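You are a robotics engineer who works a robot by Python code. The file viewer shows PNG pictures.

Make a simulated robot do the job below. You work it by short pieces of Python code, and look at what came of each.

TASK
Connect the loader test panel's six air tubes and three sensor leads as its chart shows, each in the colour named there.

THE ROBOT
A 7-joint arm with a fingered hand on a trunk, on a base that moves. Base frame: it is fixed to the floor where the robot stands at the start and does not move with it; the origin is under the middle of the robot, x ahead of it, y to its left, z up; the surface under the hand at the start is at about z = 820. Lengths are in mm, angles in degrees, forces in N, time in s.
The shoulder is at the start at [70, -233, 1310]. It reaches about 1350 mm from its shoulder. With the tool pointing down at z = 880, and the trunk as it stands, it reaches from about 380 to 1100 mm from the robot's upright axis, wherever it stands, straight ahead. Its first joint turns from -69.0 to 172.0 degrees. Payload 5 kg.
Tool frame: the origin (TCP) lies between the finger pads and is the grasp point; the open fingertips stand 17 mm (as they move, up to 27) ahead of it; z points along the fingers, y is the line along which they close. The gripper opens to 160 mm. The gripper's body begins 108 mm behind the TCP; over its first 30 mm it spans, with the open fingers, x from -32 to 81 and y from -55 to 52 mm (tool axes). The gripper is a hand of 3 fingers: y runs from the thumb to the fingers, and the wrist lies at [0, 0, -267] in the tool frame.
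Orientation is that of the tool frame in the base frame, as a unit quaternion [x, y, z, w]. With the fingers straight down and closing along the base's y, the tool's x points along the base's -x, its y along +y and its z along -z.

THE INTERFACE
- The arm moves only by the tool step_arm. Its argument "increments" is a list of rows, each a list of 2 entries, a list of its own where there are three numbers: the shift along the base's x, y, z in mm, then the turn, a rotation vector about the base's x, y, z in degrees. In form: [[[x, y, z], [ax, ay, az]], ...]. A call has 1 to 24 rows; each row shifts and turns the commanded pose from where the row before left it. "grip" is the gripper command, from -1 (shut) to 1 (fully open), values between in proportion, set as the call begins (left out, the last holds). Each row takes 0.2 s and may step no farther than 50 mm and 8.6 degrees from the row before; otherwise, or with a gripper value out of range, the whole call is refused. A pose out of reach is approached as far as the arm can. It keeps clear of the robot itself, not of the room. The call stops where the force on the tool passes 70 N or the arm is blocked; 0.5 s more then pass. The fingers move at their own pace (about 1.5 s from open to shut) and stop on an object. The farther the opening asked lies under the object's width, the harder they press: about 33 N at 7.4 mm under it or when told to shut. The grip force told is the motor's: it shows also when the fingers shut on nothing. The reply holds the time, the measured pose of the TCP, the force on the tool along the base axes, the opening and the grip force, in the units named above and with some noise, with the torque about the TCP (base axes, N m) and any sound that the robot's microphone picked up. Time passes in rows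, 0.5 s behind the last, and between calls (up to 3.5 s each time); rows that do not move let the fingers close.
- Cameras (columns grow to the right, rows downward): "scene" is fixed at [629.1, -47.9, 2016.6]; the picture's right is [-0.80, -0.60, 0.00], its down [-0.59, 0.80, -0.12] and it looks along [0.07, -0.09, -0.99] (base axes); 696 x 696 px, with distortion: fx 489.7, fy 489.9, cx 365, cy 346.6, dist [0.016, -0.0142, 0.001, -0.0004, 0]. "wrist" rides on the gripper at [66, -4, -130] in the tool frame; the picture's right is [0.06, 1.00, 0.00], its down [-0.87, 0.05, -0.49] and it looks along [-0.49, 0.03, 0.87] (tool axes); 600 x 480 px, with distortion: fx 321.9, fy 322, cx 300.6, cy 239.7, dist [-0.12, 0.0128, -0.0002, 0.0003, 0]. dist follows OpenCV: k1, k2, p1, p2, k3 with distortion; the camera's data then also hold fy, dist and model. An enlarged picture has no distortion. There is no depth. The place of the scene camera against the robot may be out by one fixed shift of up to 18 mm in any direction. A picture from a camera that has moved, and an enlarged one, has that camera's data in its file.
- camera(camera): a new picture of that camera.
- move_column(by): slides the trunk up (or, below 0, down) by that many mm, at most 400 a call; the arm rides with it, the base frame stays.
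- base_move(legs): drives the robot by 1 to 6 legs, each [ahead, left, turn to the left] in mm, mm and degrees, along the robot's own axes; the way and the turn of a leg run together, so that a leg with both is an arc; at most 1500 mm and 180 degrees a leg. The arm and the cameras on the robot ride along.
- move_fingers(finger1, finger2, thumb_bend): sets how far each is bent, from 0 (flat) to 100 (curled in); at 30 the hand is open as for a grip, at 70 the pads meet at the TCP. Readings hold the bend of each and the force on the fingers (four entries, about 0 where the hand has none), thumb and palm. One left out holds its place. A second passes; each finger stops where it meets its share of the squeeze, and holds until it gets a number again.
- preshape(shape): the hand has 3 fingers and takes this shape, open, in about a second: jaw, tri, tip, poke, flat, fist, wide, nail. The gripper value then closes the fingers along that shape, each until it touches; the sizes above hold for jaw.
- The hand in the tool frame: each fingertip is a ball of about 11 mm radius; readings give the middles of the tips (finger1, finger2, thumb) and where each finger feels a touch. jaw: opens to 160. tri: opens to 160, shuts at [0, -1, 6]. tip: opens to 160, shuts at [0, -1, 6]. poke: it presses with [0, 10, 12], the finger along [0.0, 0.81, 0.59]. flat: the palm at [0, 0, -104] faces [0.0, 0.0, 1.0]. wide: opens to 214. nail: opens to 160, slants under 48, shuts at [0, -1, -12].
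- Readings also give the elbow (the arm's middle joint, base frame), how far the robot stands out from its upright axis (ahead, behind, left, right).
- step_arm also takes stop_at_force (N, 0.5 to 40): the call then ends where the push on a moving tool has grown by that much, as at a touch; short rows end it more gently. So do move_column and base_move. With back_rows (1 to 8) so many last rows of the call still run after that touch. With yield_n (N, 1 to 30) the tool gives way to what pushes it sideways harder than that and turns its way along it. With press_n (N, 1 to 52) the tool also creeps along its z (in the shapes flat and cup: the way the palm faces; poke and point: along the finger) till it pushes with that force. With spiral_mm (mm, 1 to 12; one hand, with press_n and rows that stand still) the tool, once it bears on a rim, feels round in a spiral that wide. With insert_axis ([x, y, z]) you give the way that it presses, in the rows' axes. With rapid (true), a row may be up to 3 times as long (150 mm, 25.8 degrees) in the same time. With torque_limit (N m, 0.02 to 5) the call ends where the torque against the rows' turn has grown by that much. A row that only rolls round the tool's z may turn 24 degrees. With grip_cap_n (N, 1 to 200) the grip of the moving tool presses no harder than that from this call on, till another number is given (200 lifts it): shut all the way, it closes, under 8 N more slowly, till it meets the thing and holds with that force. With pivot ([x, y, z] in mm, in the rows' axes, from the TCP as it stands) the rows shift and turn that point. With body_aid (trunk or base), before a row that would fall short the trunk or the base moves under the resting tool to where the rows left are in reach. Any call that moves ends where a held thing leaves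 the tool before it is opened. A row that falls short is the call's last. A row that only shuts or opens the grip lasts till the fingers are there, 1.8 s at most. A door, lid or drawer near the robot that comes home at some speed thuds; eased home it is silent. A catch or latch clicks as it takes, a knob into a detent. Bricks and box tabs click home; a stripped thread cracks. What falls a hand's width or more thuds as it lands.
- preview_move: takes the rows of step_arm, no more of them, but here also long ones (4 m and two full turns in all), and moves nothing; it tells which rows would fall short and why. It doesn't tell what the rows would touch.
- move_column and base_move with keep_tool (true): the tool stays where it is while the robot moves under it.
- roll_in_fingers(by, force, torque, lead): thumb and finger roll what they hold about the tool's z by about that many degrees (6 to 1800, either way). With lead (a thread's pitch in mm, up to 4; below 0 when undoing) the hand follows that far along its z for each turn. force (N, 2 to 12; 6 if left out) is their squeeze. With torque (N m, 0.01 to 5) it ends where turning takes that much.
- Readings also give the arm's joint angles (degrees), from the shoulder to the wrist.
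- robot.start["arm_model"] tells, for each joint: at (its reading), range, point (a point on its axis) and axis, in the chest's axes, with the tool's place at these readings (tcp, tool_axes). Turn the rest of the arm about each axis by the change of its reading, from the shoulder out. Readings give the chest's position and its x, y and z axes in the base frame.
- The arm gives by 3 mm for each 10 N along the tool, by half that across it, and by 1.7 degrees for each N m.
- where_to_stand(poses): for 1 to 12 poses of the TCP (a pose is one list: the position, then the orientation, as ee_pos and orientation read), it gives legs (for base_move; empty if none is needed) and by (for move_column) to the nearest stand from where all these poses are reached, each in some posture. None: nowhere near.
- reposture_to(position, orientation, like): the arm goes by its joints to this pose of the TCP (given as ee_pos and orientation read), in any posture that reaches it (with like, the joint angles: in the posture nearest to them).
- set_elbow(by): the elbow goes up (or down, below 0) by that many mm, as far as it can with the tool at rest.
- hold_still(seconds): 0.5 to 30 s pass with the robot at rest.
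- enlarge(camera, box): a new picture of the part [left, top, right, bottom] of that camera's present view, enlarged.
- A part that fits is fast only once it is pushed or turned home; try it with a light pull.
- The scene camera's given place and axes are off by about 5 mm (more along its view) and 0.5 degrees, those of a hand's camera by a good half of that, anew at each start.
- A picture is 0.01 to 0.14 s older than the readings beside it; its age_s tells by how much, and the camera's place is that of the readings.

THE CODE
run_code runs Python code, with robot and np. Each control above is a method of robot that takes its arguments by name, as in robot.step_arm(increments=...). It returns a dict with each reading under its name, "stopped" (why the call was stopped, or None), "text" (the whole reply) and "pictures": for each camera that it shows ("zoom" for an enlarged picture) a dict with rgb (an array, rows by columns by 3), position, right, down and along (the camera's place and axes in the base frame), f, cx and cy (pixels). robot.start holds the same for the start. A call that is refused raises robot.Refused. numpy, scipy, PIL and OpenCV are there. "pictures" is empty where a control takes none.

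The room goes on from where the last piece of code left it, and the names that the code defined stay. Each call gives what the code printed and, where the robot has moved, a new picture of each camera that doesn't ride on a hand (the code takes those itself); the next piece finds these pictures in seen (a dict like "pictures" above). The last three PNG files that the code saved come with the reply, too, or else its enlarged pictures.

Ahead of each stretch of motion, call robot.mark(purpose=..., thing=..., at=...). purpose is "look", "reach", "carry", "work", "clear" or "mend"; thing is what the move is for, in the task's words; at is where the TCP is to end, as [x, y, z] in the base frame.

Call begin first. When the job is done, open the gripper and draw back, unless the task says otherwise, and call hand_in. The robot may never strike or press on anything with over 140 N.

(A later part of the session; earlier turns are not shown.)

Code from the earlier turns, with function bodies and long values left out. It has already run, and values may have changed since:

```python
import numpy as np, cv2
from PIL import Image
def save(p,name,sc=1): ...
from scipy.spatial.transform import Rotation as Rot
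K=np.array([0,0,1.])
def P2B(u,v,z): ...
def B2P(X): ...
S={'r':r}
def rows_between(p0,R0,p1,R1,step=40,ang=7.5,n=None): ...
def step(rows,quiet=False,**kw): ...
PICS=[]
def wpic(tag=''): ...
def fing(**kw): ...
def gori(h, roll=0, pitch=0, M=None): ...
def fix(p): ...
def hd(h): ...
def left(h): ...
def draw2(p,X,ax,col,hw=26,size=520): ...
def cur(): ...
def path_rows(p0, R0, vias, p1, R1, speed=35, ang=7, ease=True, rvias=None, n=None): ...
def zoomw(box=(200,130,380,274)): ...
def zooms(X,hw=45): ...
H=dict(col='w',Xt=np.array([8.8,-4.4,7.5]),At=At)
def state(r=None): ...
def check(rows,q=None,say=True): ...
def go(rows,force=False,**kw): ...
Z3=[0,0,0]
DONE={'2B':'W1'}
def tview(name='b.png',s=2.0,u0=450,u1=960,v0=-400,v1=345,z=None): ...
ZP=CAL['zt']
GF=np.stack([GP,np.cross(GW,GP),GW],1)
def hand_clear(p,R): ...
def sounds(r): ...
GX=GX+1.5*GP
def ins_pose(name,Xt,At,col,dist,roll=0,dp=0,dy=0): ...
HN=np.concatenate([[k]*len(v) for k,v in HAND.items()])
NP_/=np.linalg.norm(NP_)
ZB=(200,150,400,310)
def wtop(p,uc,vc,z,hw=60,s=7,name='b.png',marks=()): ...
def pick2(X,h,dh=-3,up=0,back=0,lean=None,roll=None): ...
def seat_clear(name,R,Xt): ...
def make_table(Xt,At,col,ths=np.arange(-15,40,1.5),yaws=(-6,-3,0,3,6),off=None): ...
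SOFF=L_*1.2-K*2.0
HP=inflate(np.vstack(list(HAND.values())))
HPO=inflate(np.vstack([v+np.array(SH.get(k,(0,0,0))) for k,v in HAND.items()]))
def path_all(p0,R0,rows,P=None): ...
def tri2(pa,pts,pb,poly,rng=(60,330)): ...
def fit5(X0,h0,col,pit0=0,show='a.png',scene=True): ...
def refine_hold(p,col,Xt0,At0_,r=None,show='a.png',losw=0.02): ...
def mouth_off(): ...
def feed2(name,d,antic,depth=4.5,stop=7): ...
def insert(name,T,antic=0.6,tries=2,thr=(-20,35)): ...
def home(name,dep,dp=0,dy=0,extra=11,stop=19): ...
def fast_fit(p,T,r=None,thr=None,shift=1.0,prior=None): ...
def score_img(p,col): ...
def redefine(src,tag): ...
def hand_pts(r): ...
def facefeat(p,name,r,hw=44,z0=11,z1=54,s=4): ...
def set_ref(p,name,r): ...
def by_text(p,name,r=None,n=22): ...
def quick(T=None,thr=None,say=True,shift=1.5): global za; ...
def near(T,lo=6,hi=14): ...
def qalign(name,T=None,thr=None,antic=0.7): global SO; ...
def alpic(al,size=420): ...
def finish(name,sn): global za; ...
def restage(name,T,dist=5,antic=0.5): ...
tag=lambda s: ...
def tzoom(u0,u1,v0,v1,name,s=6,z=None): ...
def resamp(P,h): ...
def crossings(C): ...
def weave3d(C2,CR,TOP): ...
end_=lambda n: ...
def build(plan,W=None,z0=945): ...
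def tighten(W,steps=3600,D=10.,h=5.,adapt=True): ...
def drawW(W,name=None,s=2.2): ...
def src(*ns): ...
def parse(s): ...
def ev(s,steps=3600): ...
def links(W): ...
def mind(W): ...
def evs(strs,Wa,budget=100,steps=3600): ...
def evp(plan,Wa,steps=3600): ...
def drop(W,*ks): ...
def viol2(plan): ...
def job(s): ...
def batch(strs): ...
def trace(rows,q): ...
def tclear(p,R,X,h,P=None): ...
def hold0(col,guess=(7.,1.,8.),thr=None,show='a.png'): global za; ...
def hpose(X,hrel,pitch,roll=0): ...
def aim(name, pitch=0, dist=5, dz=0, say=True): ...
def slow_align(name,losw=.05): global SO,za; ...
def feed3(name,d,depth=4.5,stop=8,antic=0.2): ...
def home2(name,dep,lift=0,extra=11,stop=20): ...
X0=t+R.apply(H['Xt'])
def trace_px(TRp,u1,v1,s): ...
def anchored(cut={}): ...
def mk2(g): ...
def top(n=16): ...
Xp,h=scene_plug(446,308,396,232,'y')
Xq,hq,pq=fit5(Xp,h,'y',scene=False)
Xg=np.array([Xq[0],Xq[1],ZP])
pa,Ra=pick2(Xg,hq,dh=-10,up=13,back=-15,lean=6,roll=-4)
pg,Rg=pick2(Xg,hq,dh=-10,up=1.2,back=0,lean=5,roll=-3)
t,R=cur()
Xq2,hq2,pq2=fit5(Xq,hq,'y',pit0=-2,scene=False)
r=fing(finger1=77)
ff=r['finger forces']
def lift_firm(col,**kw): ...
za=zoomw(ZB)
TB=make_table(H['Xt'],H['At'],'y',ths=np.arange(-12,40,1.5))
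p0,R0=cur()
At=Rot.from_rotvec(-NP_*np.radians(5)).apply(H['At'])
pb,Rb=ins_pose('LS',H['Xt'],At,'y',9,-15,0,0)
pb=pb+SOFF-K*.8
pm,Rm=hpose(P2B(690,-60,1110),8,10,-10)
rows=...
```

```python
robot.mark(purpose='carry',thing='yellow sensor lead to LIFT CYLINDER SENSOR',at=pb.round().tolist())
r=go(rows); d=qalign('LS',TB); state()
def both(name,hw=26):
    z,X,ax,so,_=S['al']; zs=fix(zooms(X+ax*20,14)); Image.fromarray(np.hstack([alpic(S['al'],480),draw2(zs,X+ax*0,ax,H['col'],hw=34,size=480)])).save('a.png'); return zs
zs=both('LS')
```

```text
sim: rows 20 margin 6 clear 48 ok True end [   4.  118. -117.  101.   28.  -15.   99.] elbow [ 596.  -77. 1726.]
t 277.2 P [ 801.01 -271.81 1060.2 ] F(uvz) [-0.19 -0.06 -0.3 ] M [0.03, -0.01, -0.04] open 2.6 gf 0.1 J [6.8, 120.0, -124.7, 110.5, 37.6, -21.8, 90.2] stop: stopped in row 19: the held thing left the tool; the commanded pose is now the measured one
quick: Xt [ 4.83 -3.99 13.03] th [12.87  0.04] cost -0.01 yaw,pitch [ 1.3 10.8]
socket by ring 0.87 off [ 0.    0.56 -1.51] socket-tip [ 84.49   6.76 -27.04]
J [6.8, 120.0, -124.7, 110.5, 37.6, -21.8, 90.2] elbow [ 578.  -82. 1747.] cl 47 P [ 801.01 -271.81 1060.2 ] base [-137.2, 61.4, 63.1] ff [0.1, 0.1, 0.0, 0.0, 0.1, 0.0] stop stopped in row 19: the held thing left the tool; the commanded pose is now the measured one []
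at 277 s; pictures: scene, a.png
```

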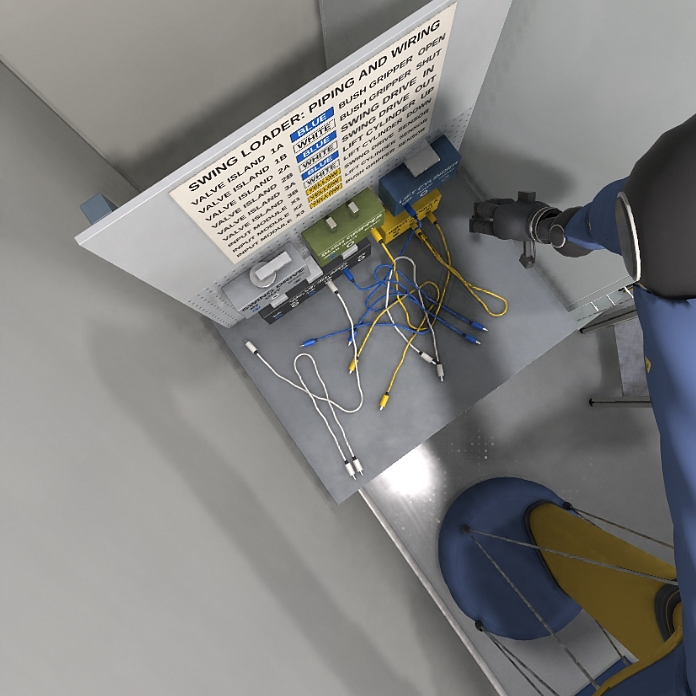

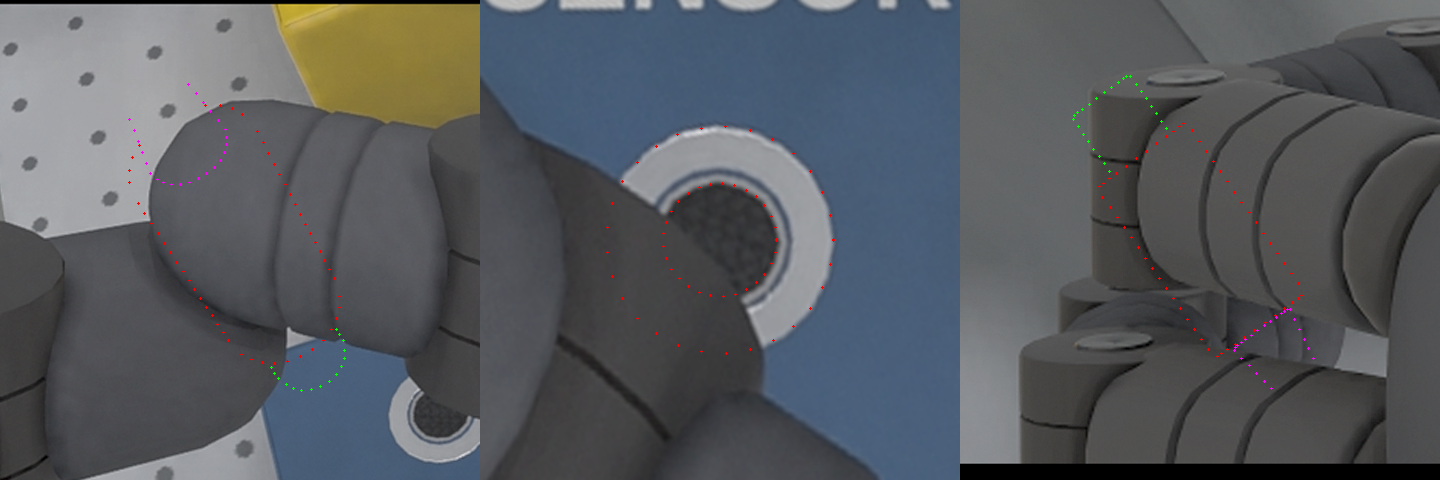

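```python
print(sounds(r)); tview('b.png'); p=wpic('dropY1a'); save(p,'c.png',1.6); a=tzoom(780,980,-330,-110,'a.png',s=4.5)
```

```text
[]
at 277 s; pictures: b.png, c.png, a.png
```

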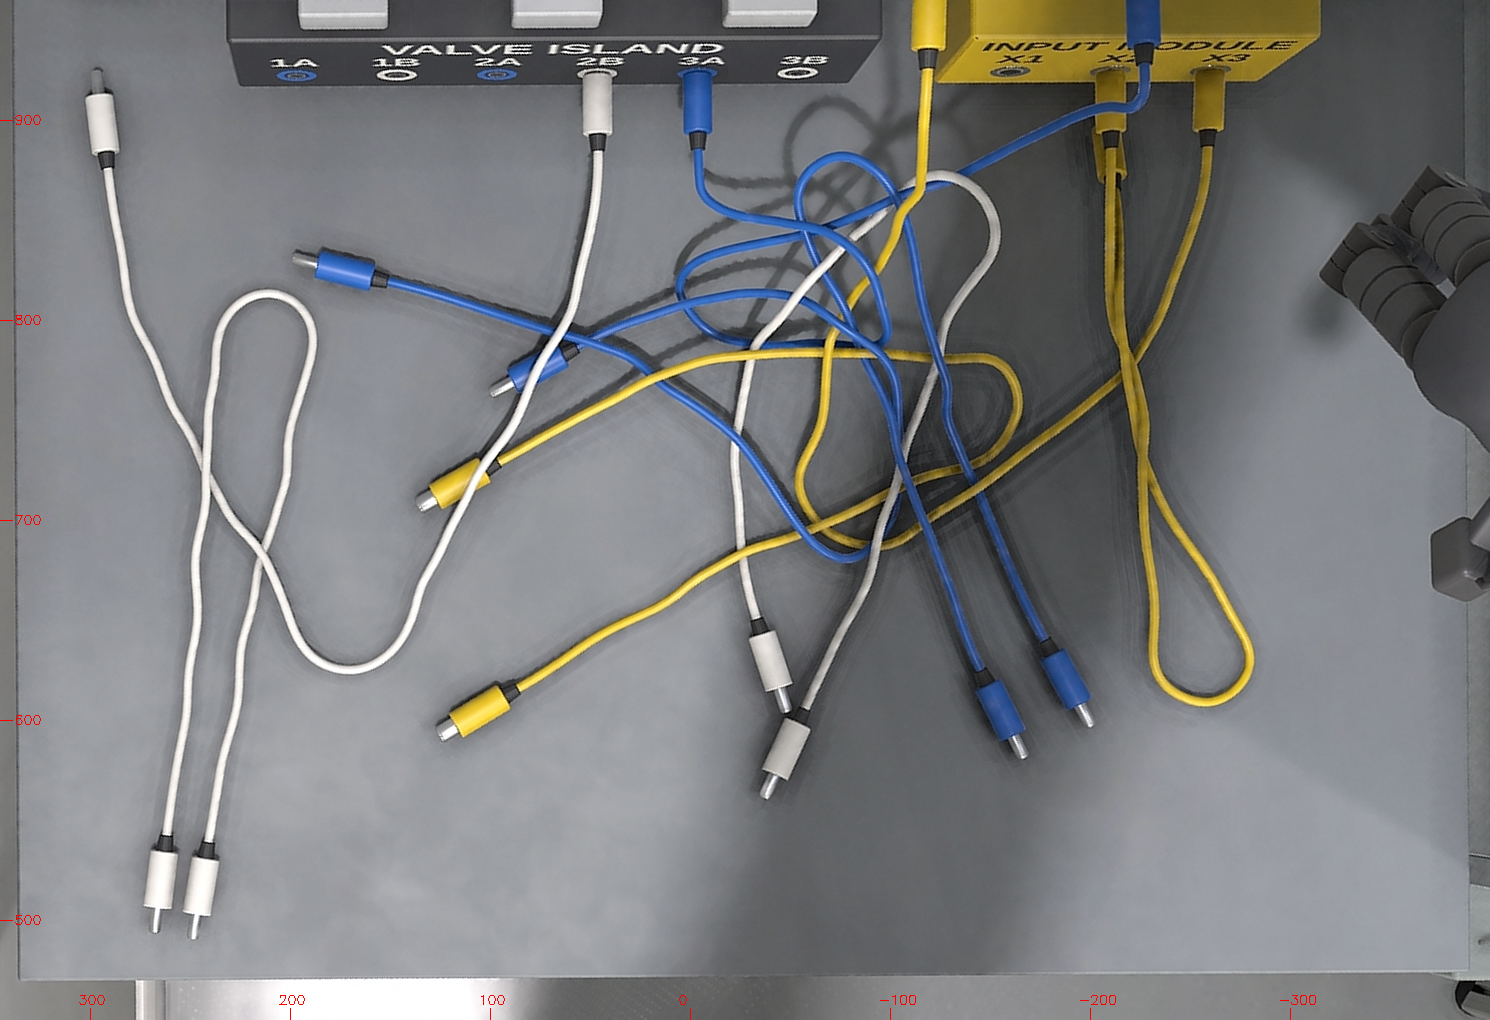

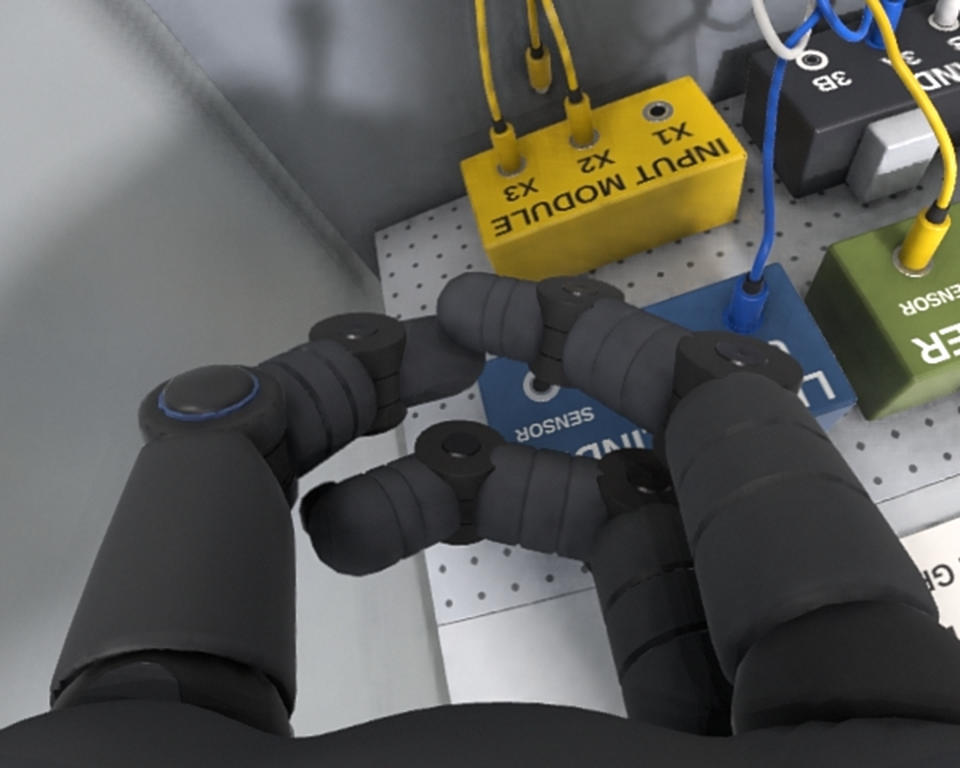

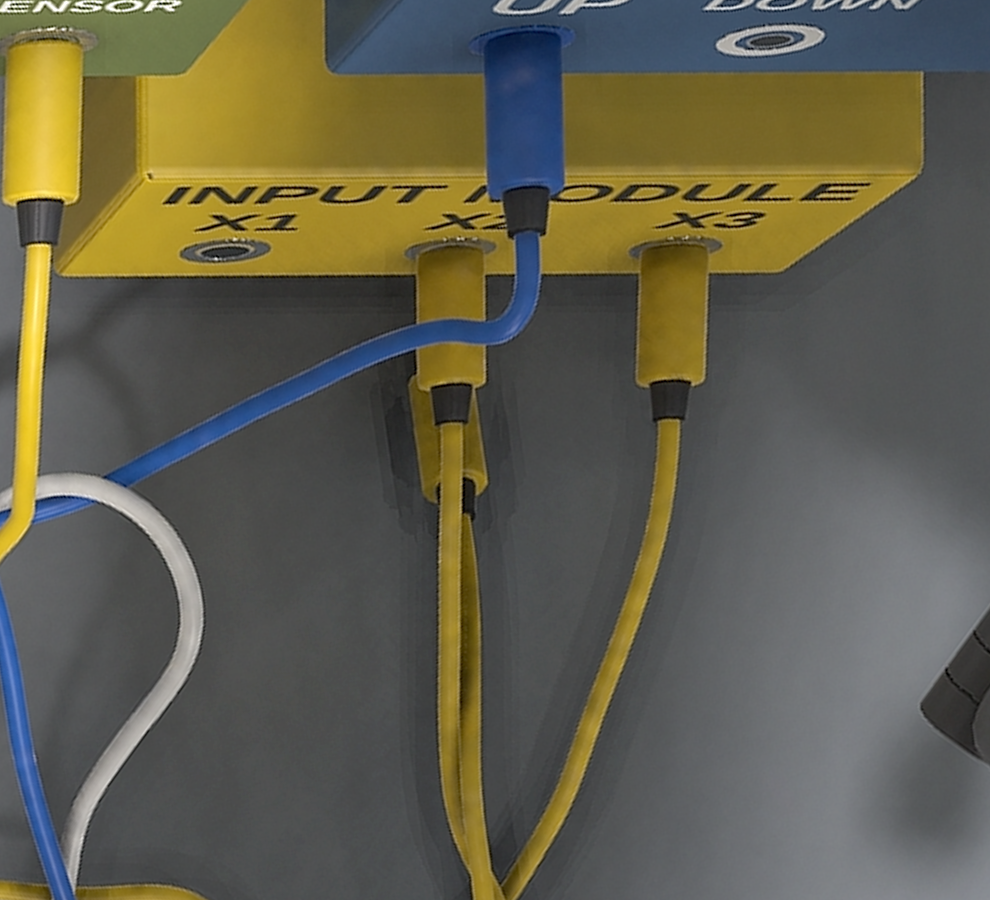

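```python
set_ref(PICS[-1],'LS',S['r']) if False else None
F1=np.isin(HN,['f1tip','f1d'])
def hook(u,v,z,hrel,roll=-20,lean=0):
    R=gori(hrel-17.5,roll,lean,GF); Q=R.apply(HPO[F1]); lo=Q[Q[:,2]<Q[:,2].min()+2].mean(0); lo[2]=Q[:,2].min(); return P2B(u,v,819.6+z)-lo,R
p0,R0=cur()
for hh in (-20,-35,-45):
    pts=[(645,-257,30),(645,-257,1.5),(600,-290,1.5),(535,-318,1.5),(503,-295,1.5),(495,-240,1.5)]; P=[hook(*q,hh) for q in pts]
    rows=path_rows(p0,R0,[P2B(700,-262,950)],*P[0],speed=42)
    for a,b in zip(P[:-1],P[1:]): rows+=rows_between(*a,*b,step=20)
    print(hh,[round(hand_clear(*q)['wall']) for q in P],lows(*P[1])); check(rows)
trace(rows,None)
```

```text
-20 [53, 53, 20, -8, 15, 70] (np.float64(1.5), np.float64(9.2))
sim: rows 21 margin 8 clear 52 ok True end [   6.   84. -136.  124.   65.  -64.   80.] elbow [ 639.  -69. 1409.]
-35 [72, 72, 39, 11, 34, 89] (np.float64(1.5), np.float64(9.2))
sim: rows 22 margin 17 clear 54 ok True end [   9.   92. -125.  127.   20.  -65.  122.] elbow [ 645.  -72. 1482.]
-45 [85, 85, 52, 24, 47, 102] (np.float64(1.5), np.float64(9.2))
sim: rows 22 margin 17 clear 55 ok True end [  11.   94. -118.  127.   -7.  -61.  150.] elbow [ 645.  -72. 1501.]
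     [   7.  119. -123.  113.   34.  -25.   93.] 24 63 [ 583.  -94. 1740.]
     [   8.  114. -117.  119.   16.  -38.  112.] 25 131 [ 605.  -93. 1693.]
     [  11.  106. -114.  118.   -6.  -43.  140.] 26 153 [ 630.  -90. 1610.]
     [  12.  101. -115.  115.   -9.  -43.  145.] 27 154 [ 639.  -83. 1566.]
     [   9.   99. -119.  118.    0.  -47.  143.] 26 122 [ 642.  -79. 1544.]
     [   7.   95. -123.  120.    8.  -53.  141.] 24 113 [ 644.  -75. 1514.]
     [   7.   93. -123.  124.   10.  -59.  140.] 20 151 [ 645.  -73. 1491.]
     [  11.   94. -118.  127.   -7.  -61.  150.] 17 177 [ 645.  -72. 1501.]
     [  11.   94. -118.  127.   -7.  -61.  150.] 17 177 [ 645.  -72. 1501.]
at 277 s; pictures: none, as the robot has not moved
```

```python
HK=lambda u,v,z:hook(u,v,z,-40,roll=-25)
p1,R1=HK(645,-257,25); robot.mark(purpose='mend',thing='yellow sensor lead: draw the fallen plug out by its cord',at=p1.round().tolist())
r=fing(finger1=65,thumb_bend=61); p0,R0=cur()
r=go(path_rows(p0,R0,[P2B(700,-258,950)],p1,R1,speed=42)); state(); p=wpic('hookY1'); wtop(p,650,-255,822,hw=70,s=5,name='a.png',marks=[(P2B(645,-257,822),8)]); save(p,'b.png',1.3)
pts=[(645,-257,1.5),(600,-288,1.5),(535,-312,1.5),(503,-292,1.5),(495,-240,1.5)]; print([round(hand_clear(*HK(*q))['wall']) for q in pts],lows(*HK(*pts[0])))
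```

```text
t 278.4 bend [65.0, 100.0, 62.0] tips [[14.3, 20.2, 5.4], [-14.9, -25.5, -52.4], [-0.2, -20.5, -1.7]] ff [0.1, 0.1, 0.0, 0.0, 0.0, 0.1] gf 0.1 F(uvz) [-0.28  0.23 -1.1 ] stop None
sim: rows 8 margin 23 clear 55 ok True end [  10.  104. -111.  117.  -11.  -42.  139.] elbow [ 636.  -84. 1591.]
t 281.1 P [ 633.25 -274.17  869.5 ] F(uvz) [-0.08 -0.76  0.6 ] M [0.01, 0.01, 0.0] open 30.2 gf 0.0 J [10.0, 104.0, -111.3, 117.0, -11.1, -41.0, 138.8] stop: None
J [10.0, 104.0, -111.3, 117.0, -11.1, -41.0, 138.8] elbow [ 630.  -73. 1593.] cl 162 P [ 633.25 -274.17  869.5 ] base [-137.3, 61.5, 63.1] ff [0.1, 0.0, 0.0, 0.0, 0.1, 0.0] stop None []
[84, 53, 29, 49, 101] (np.float64(1.5), np.float64(12.6))
at 281 s; pictures: scene, a.png, b.png
```

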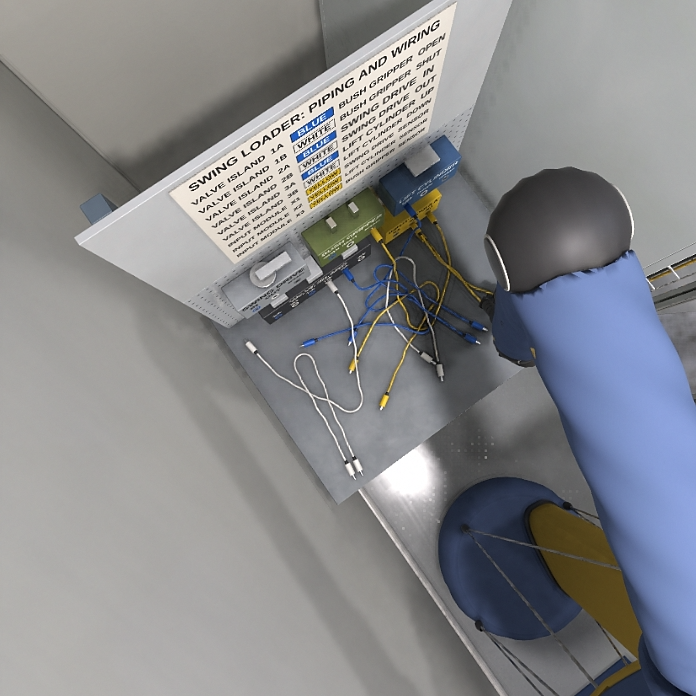

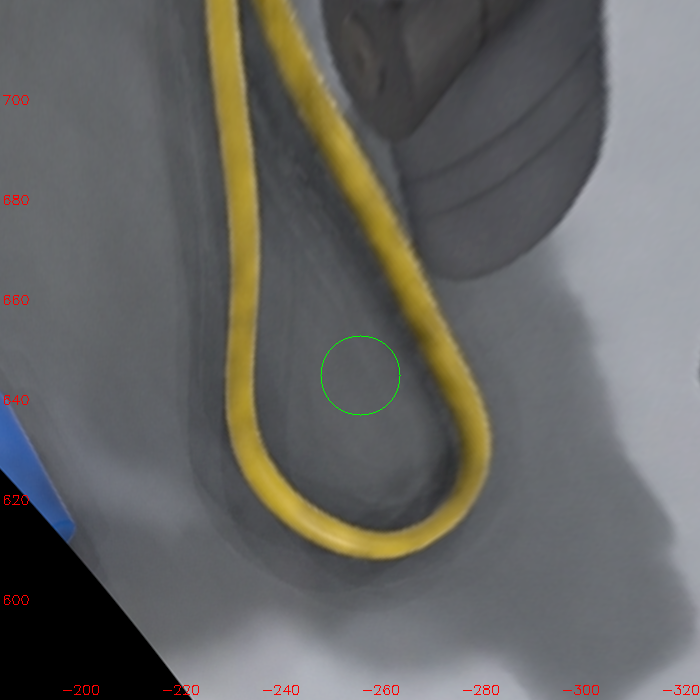

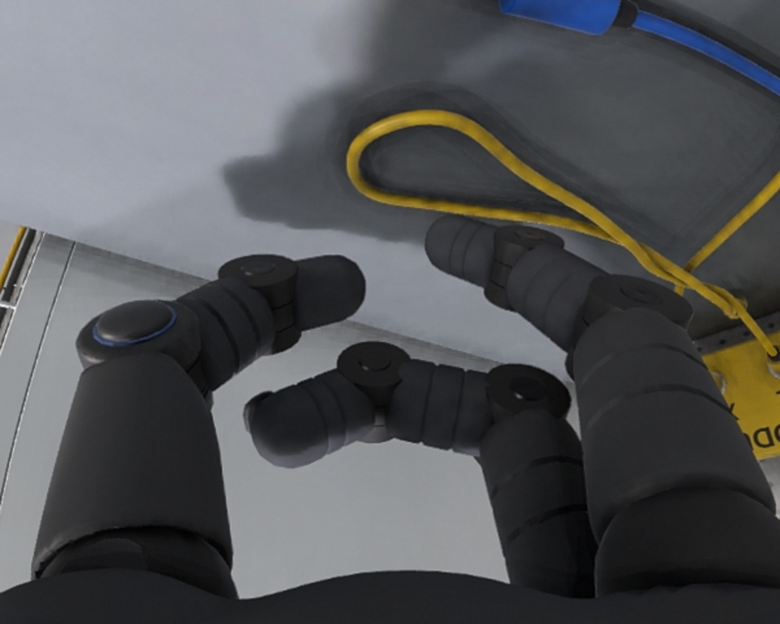

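```python
p0,R0=cur(); pts=[(638,-260,8),(636,-261,1.2),(600,-288,1.2),(535,-312,1.2),(505,-294,1.2),(496,-245,1.2),(506,-240,10),(530,-245,45)]; P=[(p0,R0)]+[HK(*q) for q in pts]; rows=[]
for a,b in zip(P[:-1],P[1:]): rows+=rows_between(*a,*b,step=22)
robot.mark(purpose='mend',thing='yellow sensor lead: draw the fallen plug out by its cord',at=P[-1][0].round().tolist())
r=go(rows); state(); tview('b.png'); p=wpic('afterhook'); save(p,'a.png',1.6)
```

```text
sim: rows 17 margin 16 clear 121 ok True end [   9.  102. -114.  128.   -9.  -55.  141.] elbow [ 640.  -79. 1570.]
t 285.0 P [ 518.41 -264.77  887.3 ] F(uvz) [ 0.47 -0.17 -0.1 ] M [0.03, 0.01, 0.02] open 20.5 gf 0.1 J [9.7, 101.2, -114.4, 128.0, -9.7, -54.7, 141.5] stop: None
J [9.7, 101.2, -114.4, 128.0, -9.7, -54.7, 141.5] elbow [ 637.  -69. 1569.] cl 185 P [ 518.41 -264.77  887.3 ] base [-137.3, 61.5, 63.1] ff [0.0, 0.0, 0.0, 0.0, 0.0, 0.0] stop None ['heard: pop']
at 285 s; pictures: scene, b.png, a.png
```

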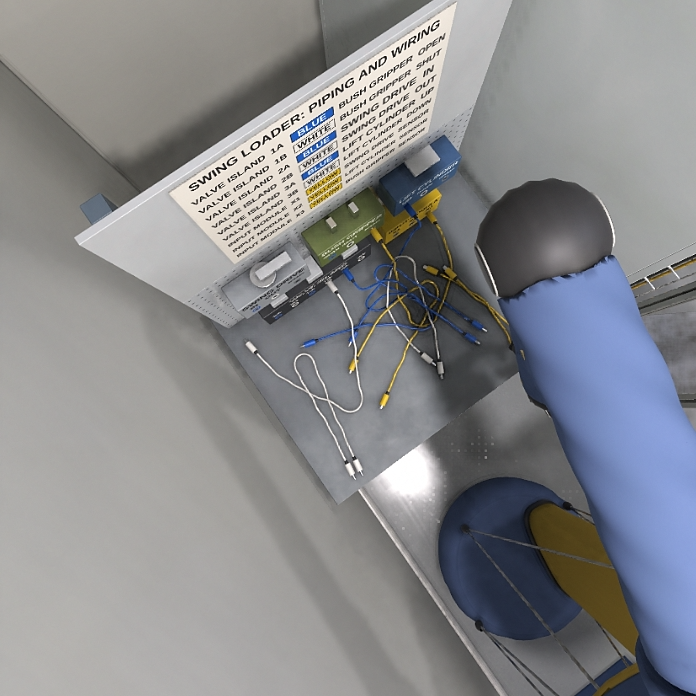

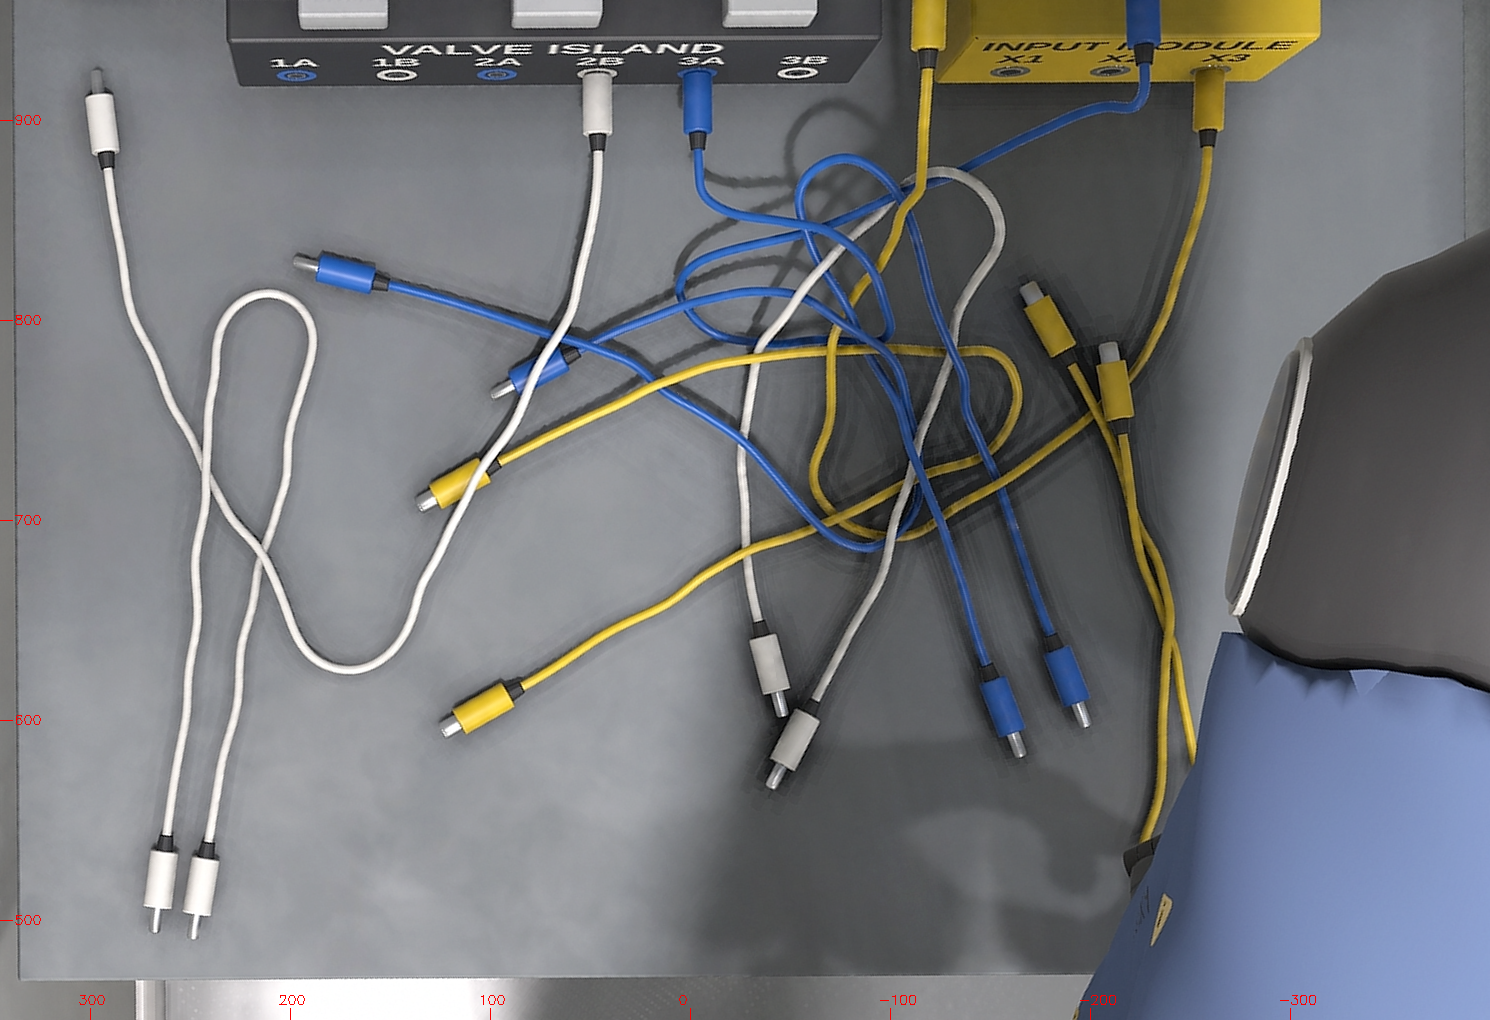

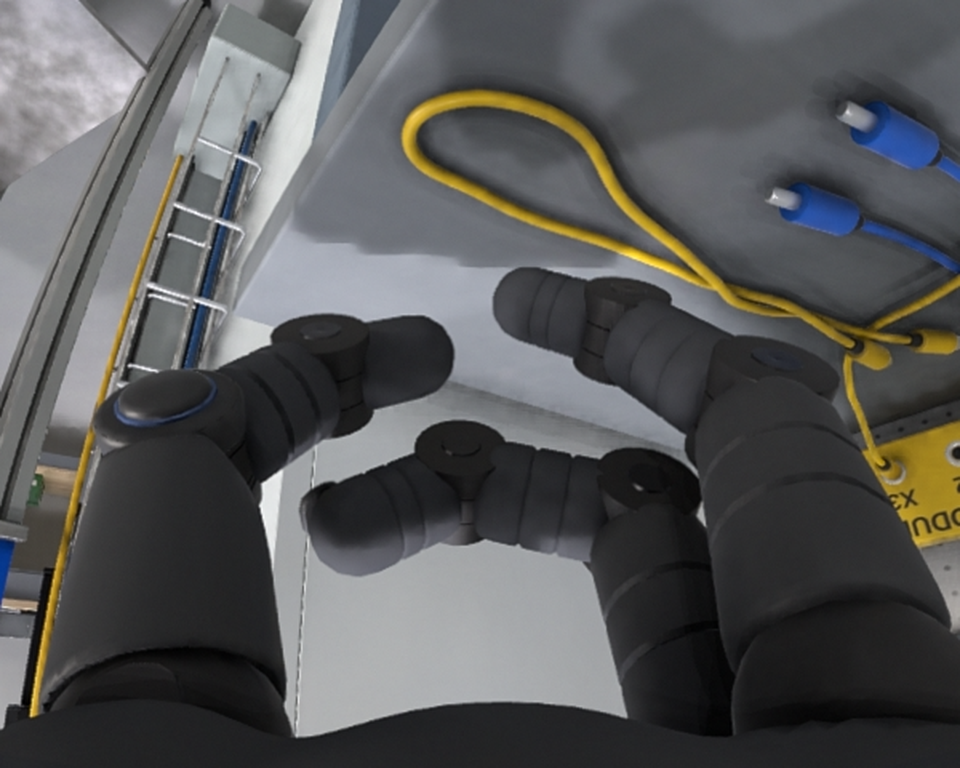

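```python
DONE.pop('X2',None); print(S['r']['fingertips'],S['r']['bend'])
a=tzoom(620,840,-300,-130,'a.png',s=5.5); p=tag('afterhook'); z=zoomw((470,150,600,254)); save(z,'b.png',1.6)
```

```text
[[14.6, 11.7, 2.2], [-14.9, -25.5, -52.4], [0.1, -20.4, -2.3]] [71.0, 100.0, 62.0]
at 285 s; pictures: a.png, b.png
```

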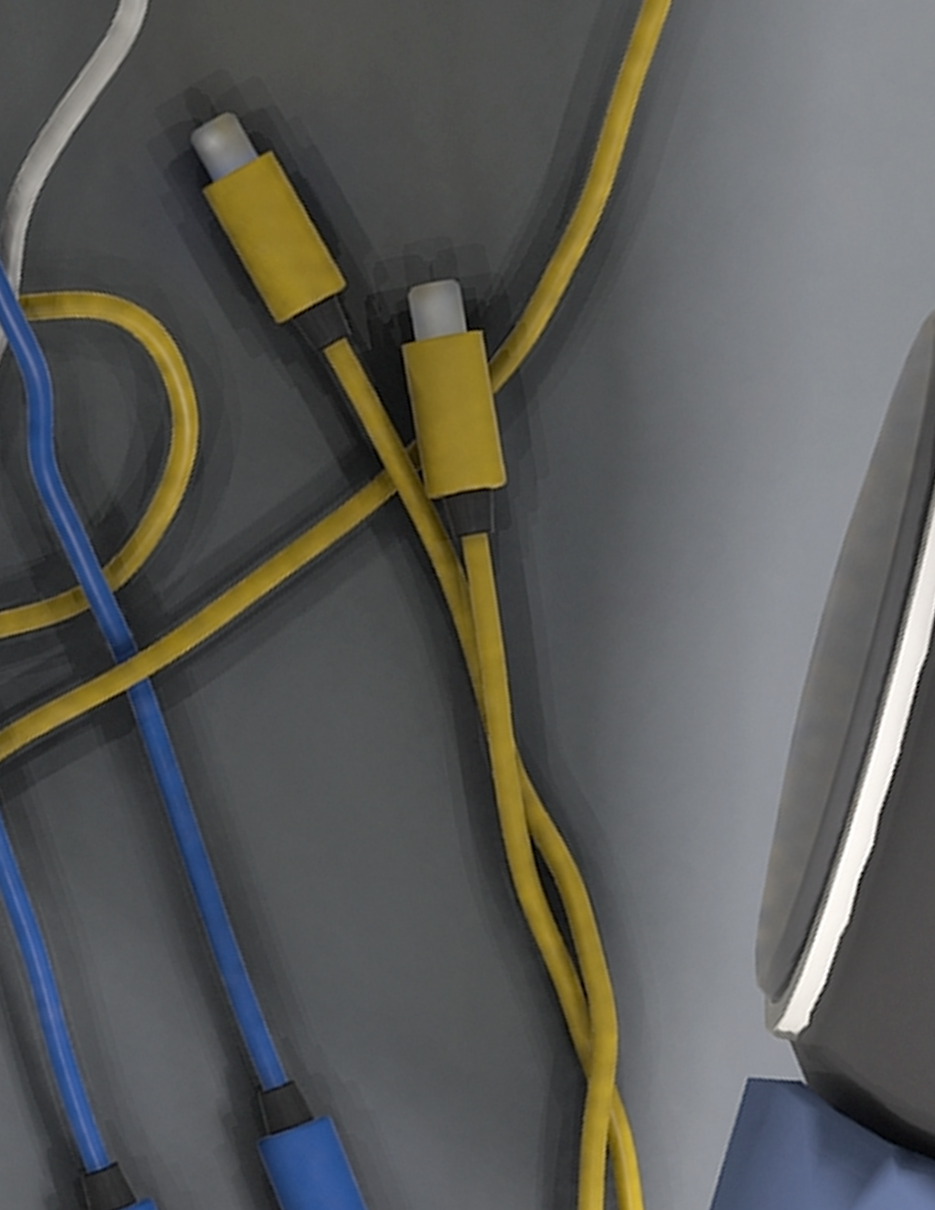

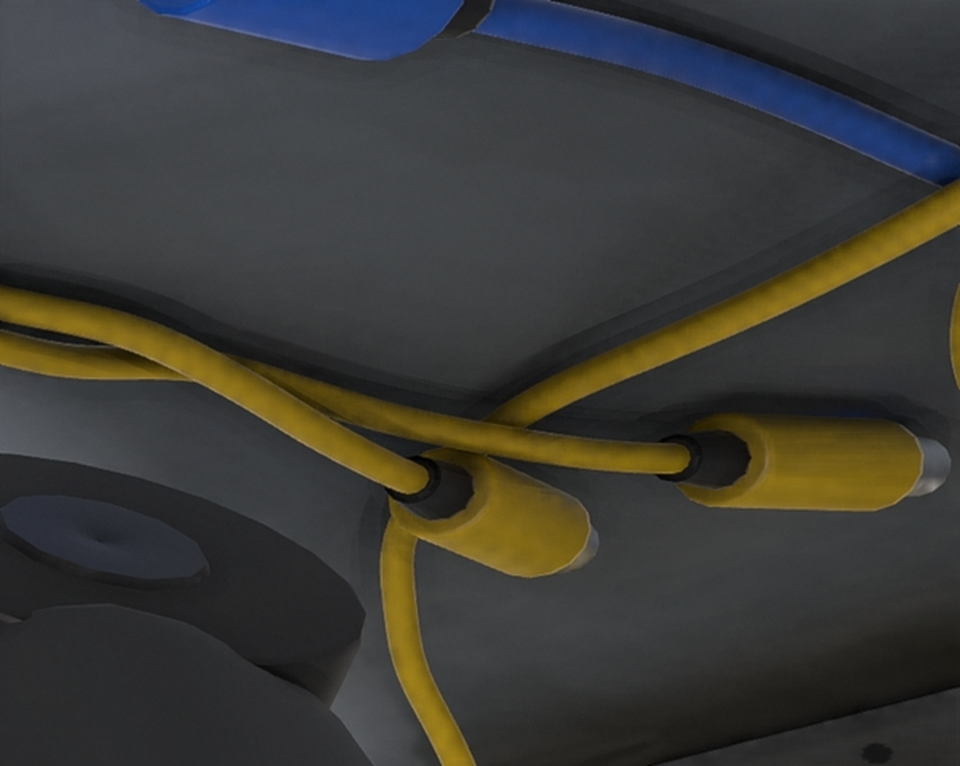

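```python
X0=P2B(765,-211,831.5); Xp,h,pp=fit5(X0,4-17.5,'y',show='b.png')
Xp1,h1,pp1=fit5(P2B(796,-180,ZP),28-17.5,'y',show=None)
p0,R0=cur(); p1,R1=pick2(Xp,h,dh=-10,up=26,back=-10,lean=10,roll=-4); print(hand_clear(p1,R1))
rows=path_rows(p0,R0,[P2B(660,-235,900)],p1,R1,speed=40); path_all(p0,R0,rows); check(rows)
```

```text
Traceback (most recent call last):
  File "code217", line 1, in <module>
    X0=P2B(765,-211,831.5); Xp,h,pp=fit5(X0,4-17.5,'y',show='b.png')
                                    ~~~~^^^^^^^^^^^^^^^^^^^^^^^^^^^^
  File "code145", line 3, in fit5
    zw=zoomw((int(q[0]-90),int(q[1]-72),int(q[0]+90),int(q[1]+72))); fs=[fix(zw)]; bl=[balls_of(S['r'],zw)]
  File "code34", line 31, in zoomw
    def zoomw(box=(200,130,380,274)): return robot.enlarge(camera='wrist',box=list(box))['pictures']['zoom']
                                             ~~~~~~~~~~~~~^^^^^^^^^^^^^^^^^^^^^^^^^^^^^^
Refused: 629 is not a number from 0 to 600
at 285 s; pictures: none, as the robot has not moved
```

```python
redefine('''
def fitg(X0,h0,col,pit0=0,show='a.png',scene=True,wrist=True,loww=0.004,wide=True):
    fs=[]; bl=[]
    if wrist:
        q=proj(fix(robot.camera(camera='wrist')['pictures']['wrist']),X0)[0]; x0=int(np.clip(q[0]-90,0,420)); y0=int(np.clip(q[1]-72,0,336))
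        zw=zoomw((x0,y0,x0+180,y0+144)); fs.append(fix(zw)); bl.append(balls_of(S['r'],zw))
    if scene: fs.append(fix(zooms(X0,30))); bl.append(None)
    pr_=prep2(fs,col,X0,balls=bl); res=[]; z0=X0[2]-ZP
    def cf(x,lev):
        X=np.array([x[0],x[1],ZP+x[2]]); p=np.radians(x[4]); low=min(x[2]+7-7*np.cos(p)-14*abs(np.sin(p)),x[2]+7+tipoff(col)*np.sin(p)-pindim(col)[0])
        return cost2(pr_,X,axis_of(x[3],x[4]),col,lev,.5)+(loww*low**2 if low>0 else .01*low**2)
    g=((-5,0,5),(-4,0,4),(-8,0,8),(pit0,pit0-10)) if wide else ((-2,0,2),(-2,0,2),(0,),(pit0,))
    c=sorted((cf([*(X0+a*hd(h0)+b*left(h0))[:2],z0+0.25*abs(p-pit0),h0+dh,p],0),a,b,dh,p) for a in g[0] for b in g[1] for dh in g[2] for p in g[3])
    for _,a,b,dh,p in c[:2]:
        x=[*(X0+a*hd(h0)+b*left(h0))[:2],z0+0.25*abs(p-pit0),h0+dh,p]
        for lev in (0,1,2): x=nm(lambda x:cf(x,lev),x,[1.5,1.5,1,3,3])
        res.append((cf(x,2),tuple(x)))
    x=min(res)[1]; X=np.array([x[0],x[1],ZP+x[2]]); print('plug',B2P(X).round(1),'heading rel',round(x[3]+17.5,1),'pitch',round(x[4],1),'cost',round(min(res)[0],2))
    if show: Image.fromarray(np.hstack([draw2(f,X,axis_of(x[3],x[4]),col,hw=34,size=560) for f in fs])).save(show)
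    return X,x[3],x[4]
''','fitg')
X0=P2B(765,-211,831.5); Xp,h,pp=fitg(X0,4-17.5,'y',show='b.png',loww=0)
Xp1,h1,pp1=fitg(P2B(796,-180,ZP),28-17.5,'y',show=None)
p0,R0=cur(); p1,R1=pick2(Xp,h,dh=-10,up=22,back=-10,lean=10,roll=-4); print(hand_clear(p1,R1))
rows=path_rows(p0,R0,[P2B(660,-235,900)],p1,R1,speed=40); path_all(p0,R0,rows); check(rows)
```

```text
plug [ 763.9 -209.7  830.8] heading rel 4.9 pitch 0.9 cost -0.64
plug [ 795.9 -178.4  826.3] heading rel 23.2 pitch -2.9 cost -0.69
{'box': np.float64(133.6), 'wall': np.float64(87.8), 'tab': np.float64(22.6)}
0 [ 541. -259.  891.] box (99, None) wall 96 tab 52 {} {}
1 [ 578. -251.  897.] box (99, None) wall 96 tab 58 {} {}
2 [ 615. -244.  899.] box (99, None) wall 96 tab 61 {} {}
3 [ 652. -237.  900.] box (99, None) wall 96 tab 62 {} {}
4 [ 689. -229.  897.] box (99, None) wall 95 tab 59 {} {}
5 [ 725. -223.  886.] box (99, None) wall 95 tab 48 {} {}
6 [ 759. -217.  871.] box (99, None) wall 91 tab 30 {} {'X3': (24, 'f1tip')}
7 [ 772. -214.  864.] box (99, None) wall 88 tab 23 {} {'X3': (16, 'f1tip')}
sim: rows 8 margin 16 clear 30 ok True end [   2.   91. -127.  100.   65.  -45.   87.] elbow [ 644.  -74. 1479.]
at 285 s; pictures: b.png
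```

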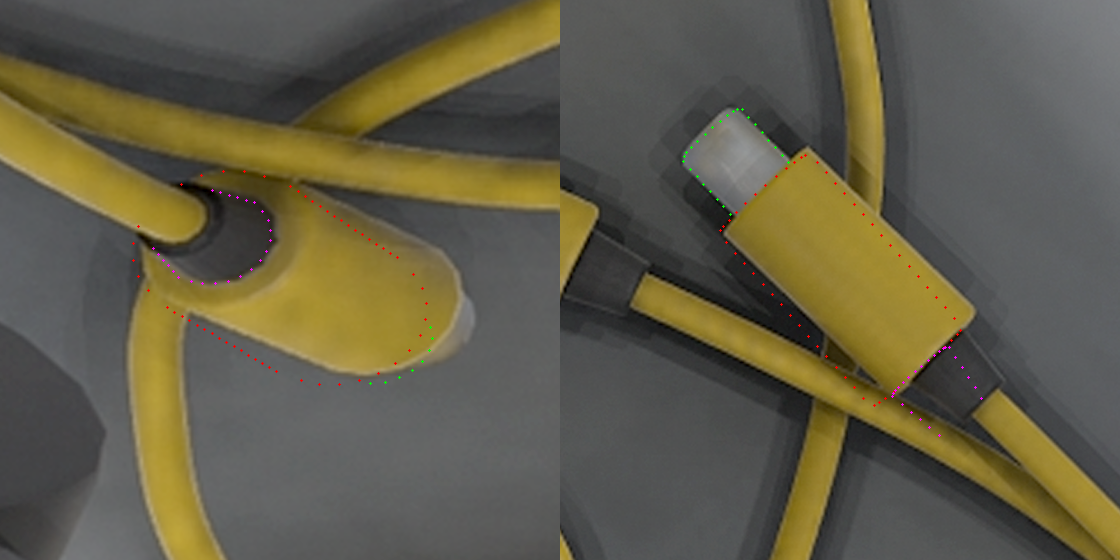

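```python
h=8.5-17.5; Xp=P2B(764.5,-211,830.5)
p1,R1=pick2(Xp,h,dh=-14,up=22,back=-10,lean=6,roll=-7); rows=path_rows(p0,R0,[P2B(660,-235,900)],p1,R1,speed=40); ok,_=check(rows)
if ok:
    robot.mark(purpose='mend',thing='yellow sensor lead, plug for LIFT CYLINDER SENSOR',at=p1.round().tolist())
    fing(finger1=65,thumb_bend=61); r=go(rows); state(); Xq,hq,pq=fitg(Xp,h,'y',pit0=-4,scene=False,loww=0,wide=False); p=wpic('hovP2'); save(p,'b.png',1.6)
```

```text
sim: rows 8 margin 16 clear 50 ok True end [   4.   95. -125.  101.   55.  -41.   91.] elbow [ 644.  -75. 1515.]
t 285.9 bend [65.0, 100.0, 62.0] tips [[14.5, 19.9, 5.8], [-14.9, -25.5, -52.4], [0.1, -20.4, -2.3]] ff [0.0, 0.0, 0.0, 0.1, 0.0, 0.0] gf 0.0 F(uvz) [0.04 0.22 0.  ] stop None
sim: rows 8 margin 16 clear 51 ok True end [   4.   95. -125.  101.   55.  -41.   91.] elbow [ 644.  -74. 1517.]
t 288.0 P [ 771.28 -215.44  865.9 ] F(uvz) [0.07 0.13 0.3 ] M [-0.02, 0.02, 0.02] open 29.0 gf 0.0 J [1.7, 95.5, -123.5, 101.9, 54.5, -40.9, 90.3] stop: None
J [1.7, 95.5, -123.5, 101.9, 54.5, -40.9, 90.3] elbow [ 642.  -65. 1519.] cl 52 P [ 771.28 -215.44  865.9 ] base [-137.3, 61.5, 63.1] ff [0.0, 0.0, 0.0, 0.1, 0.0, 0.0] stop None []
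plug [ 765.2 -210.1  830. ] heading rel 9.4 pitch 1.4 cost -0.57
at 288 s; pictures: scene, a.png, b.png
```

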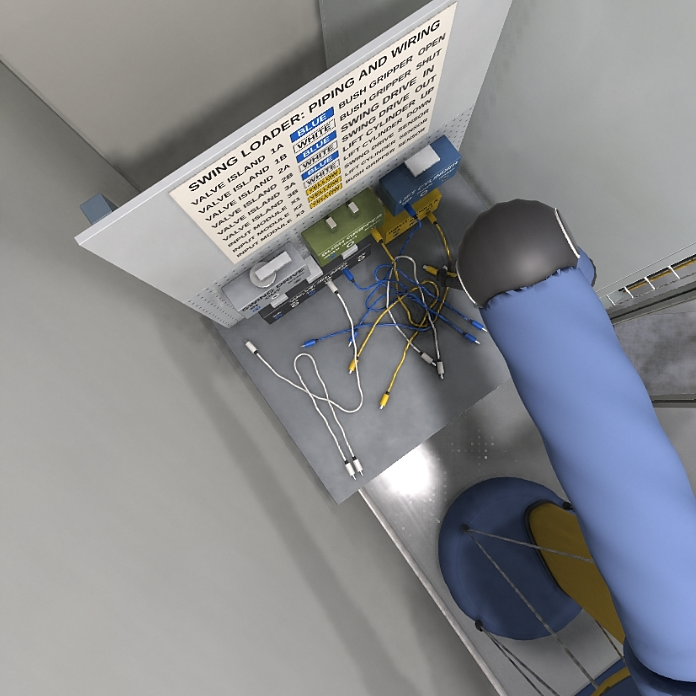

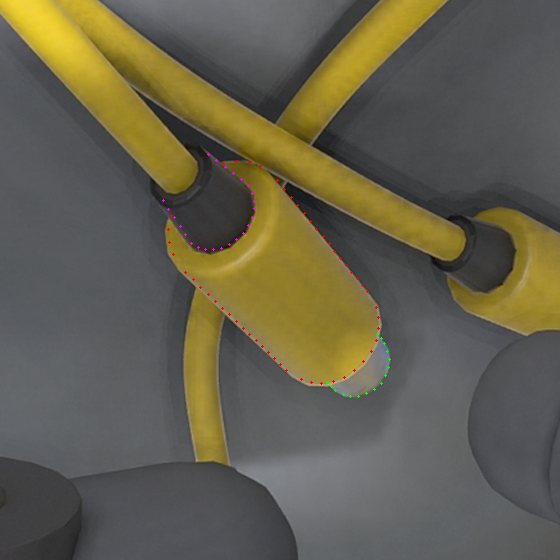

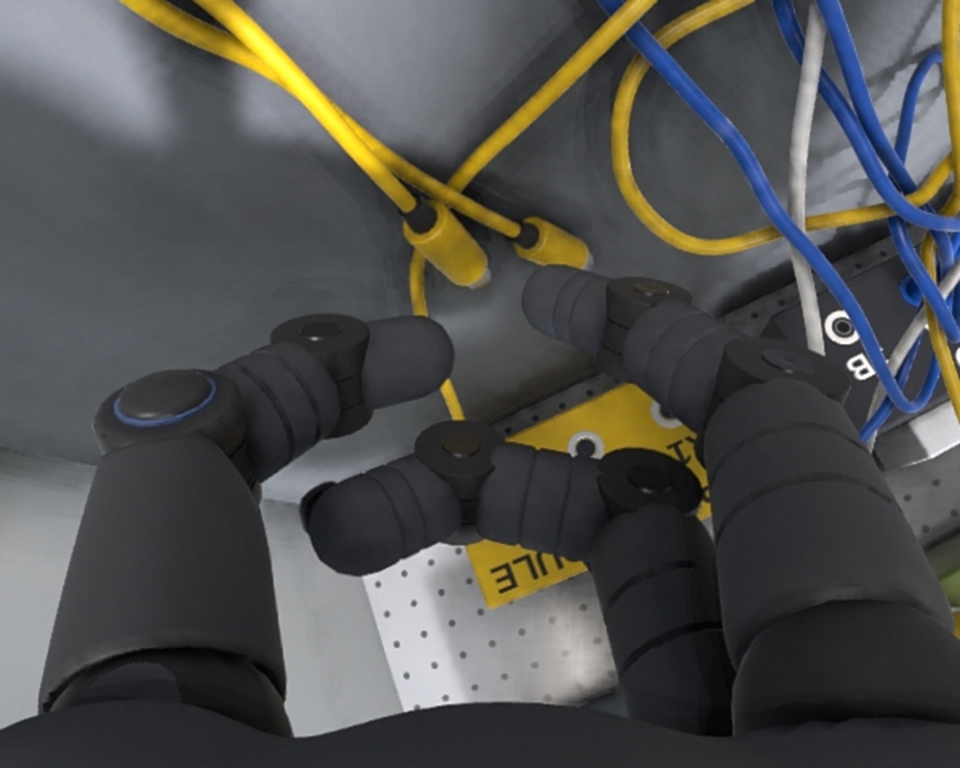

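```python
Xg=np.array([Xq[0],Xq[1],ZP]); p0,R0=cur(); lf=left(hq)
P=[(p0,R0),pick2(Xg-lf*5,hq,dh=-12,up=14,back=-17,lean=6,roll=-6),pick2(Xg-lf*5,hq,dh=-12,up=2,back=-17,lean=7,roll=-5),pick2(Xg+lf*1,hq,dh=-12,up=1.3,back=-8,lean=7,roll=-5),pick2(Xg+lf*1,hq,dh=-12,up=1.3,back=-1.5,lean=7,roll=-5)]
rows=sum([rows_between(*a,*b,n=1) for a,b in zip(P[:-1],P[1:])],[]); print(lows(*P[-1]))
robot.mark(purpose='mend',thing='yellow sensor lead, plug for LIFT CYLINDER SENSOR',at=P[-1][0].round().tolist())
r=go(rows); t,R=cur(); print(B2P(t-P[-1][0]),r['finger forces'],[None if q is None else B2P(t+R.apply(q)).round() for q in r.get('touch',[])],r['fingertips'])
Xq2,hq2,pq2=fitg(Xq,hq,'y',scene=False,loww=0.0005); print('plug in tool',R.inv().apply(Xq2-t),'want',GX); save(zoomw((160,100,460,340)),'b.png',1.3)
```

```text
(np.float64(4.9), np.float64(0.3))
sim: rows 4 margin 21 clear 27 ok True end [   0.   90. -126.   98.   63.  -42.   87.] elbow [ 646.  -73. 1467.]
Traceback (most recent call last):
  File "code220", line 5, in <module>
    r=go(rows); t,R=cur(); print(B2P(t-P[-1][0]),r['finger forces'],[None if q is None else B2P(t+R.apply(q)).round() for q in r.get('touch',[])],r['fingertips'])
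  File "code51", line 15, in go
    if not ok and not force: raise RuntimeError('path refused by my model')
                             ^^^^^^^^^^^^^^^^^^^^^^^^^^^^^^^^^^^^^^^^^^^^^^
RuntimeError: path refused by my model
at 288 s; pictures: none, as the robot has not moved
```

```python
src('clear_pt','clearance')
for dh,lean,roll in ((-12,7,-5),(-16,7,-5),(-12,3,-4),(-16,3,-4),(-16,5,-7)):
    pg,Rg=pick2(Xg,hq,dh=dh,up=1.3,back=-1.5,lean=lean,roll=roll); print(dh,lean,roll,lows(pg,Rg),end=' '); check(rows_between(p0,R0,pg,Rg,n=3))
```

```text
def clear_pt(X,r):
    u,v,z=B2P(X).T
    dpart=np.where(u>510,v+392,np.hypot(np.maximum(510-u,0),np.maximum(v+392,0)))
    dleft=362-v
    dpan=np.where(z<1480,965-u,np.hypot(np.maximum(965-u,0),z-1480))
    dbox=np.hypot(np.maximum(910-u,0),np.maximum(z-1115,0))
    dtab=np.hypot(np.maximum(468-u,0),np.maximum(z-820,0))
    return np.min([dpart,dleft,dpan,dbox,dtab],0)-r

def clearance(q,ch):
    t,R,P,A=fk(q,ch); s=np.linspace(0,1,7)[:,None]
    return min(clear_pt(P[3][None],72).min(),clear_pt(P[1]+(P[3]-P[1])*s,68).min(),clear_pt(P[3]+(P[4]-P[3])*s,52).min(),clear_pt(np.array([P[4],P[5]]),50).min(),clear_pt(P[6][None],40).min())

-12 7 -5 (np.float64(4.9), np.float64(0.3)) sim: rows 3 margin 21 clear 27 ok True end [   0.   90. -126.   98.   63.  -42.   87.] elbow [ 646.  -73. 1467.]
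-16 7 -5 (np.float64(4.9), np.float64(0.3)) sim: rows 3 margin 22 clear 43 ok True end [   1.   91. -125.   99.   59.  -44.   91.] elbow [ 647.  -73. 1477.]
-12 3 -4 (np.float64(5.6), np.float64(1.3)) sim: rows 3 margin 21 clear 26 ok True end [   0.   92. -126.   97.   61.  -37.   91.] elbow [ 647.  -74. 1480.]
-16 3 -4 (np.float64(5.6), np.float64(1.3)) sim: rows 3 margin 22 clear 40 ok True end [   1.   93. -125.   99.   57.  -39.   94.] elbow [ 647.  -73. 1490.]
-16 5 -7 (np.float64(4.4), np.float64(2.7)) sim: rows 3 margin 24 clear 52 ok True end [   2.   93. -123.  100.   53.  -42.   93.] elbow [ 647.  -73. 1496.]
at 288 s; pictures: none, as the robot has not moved
```

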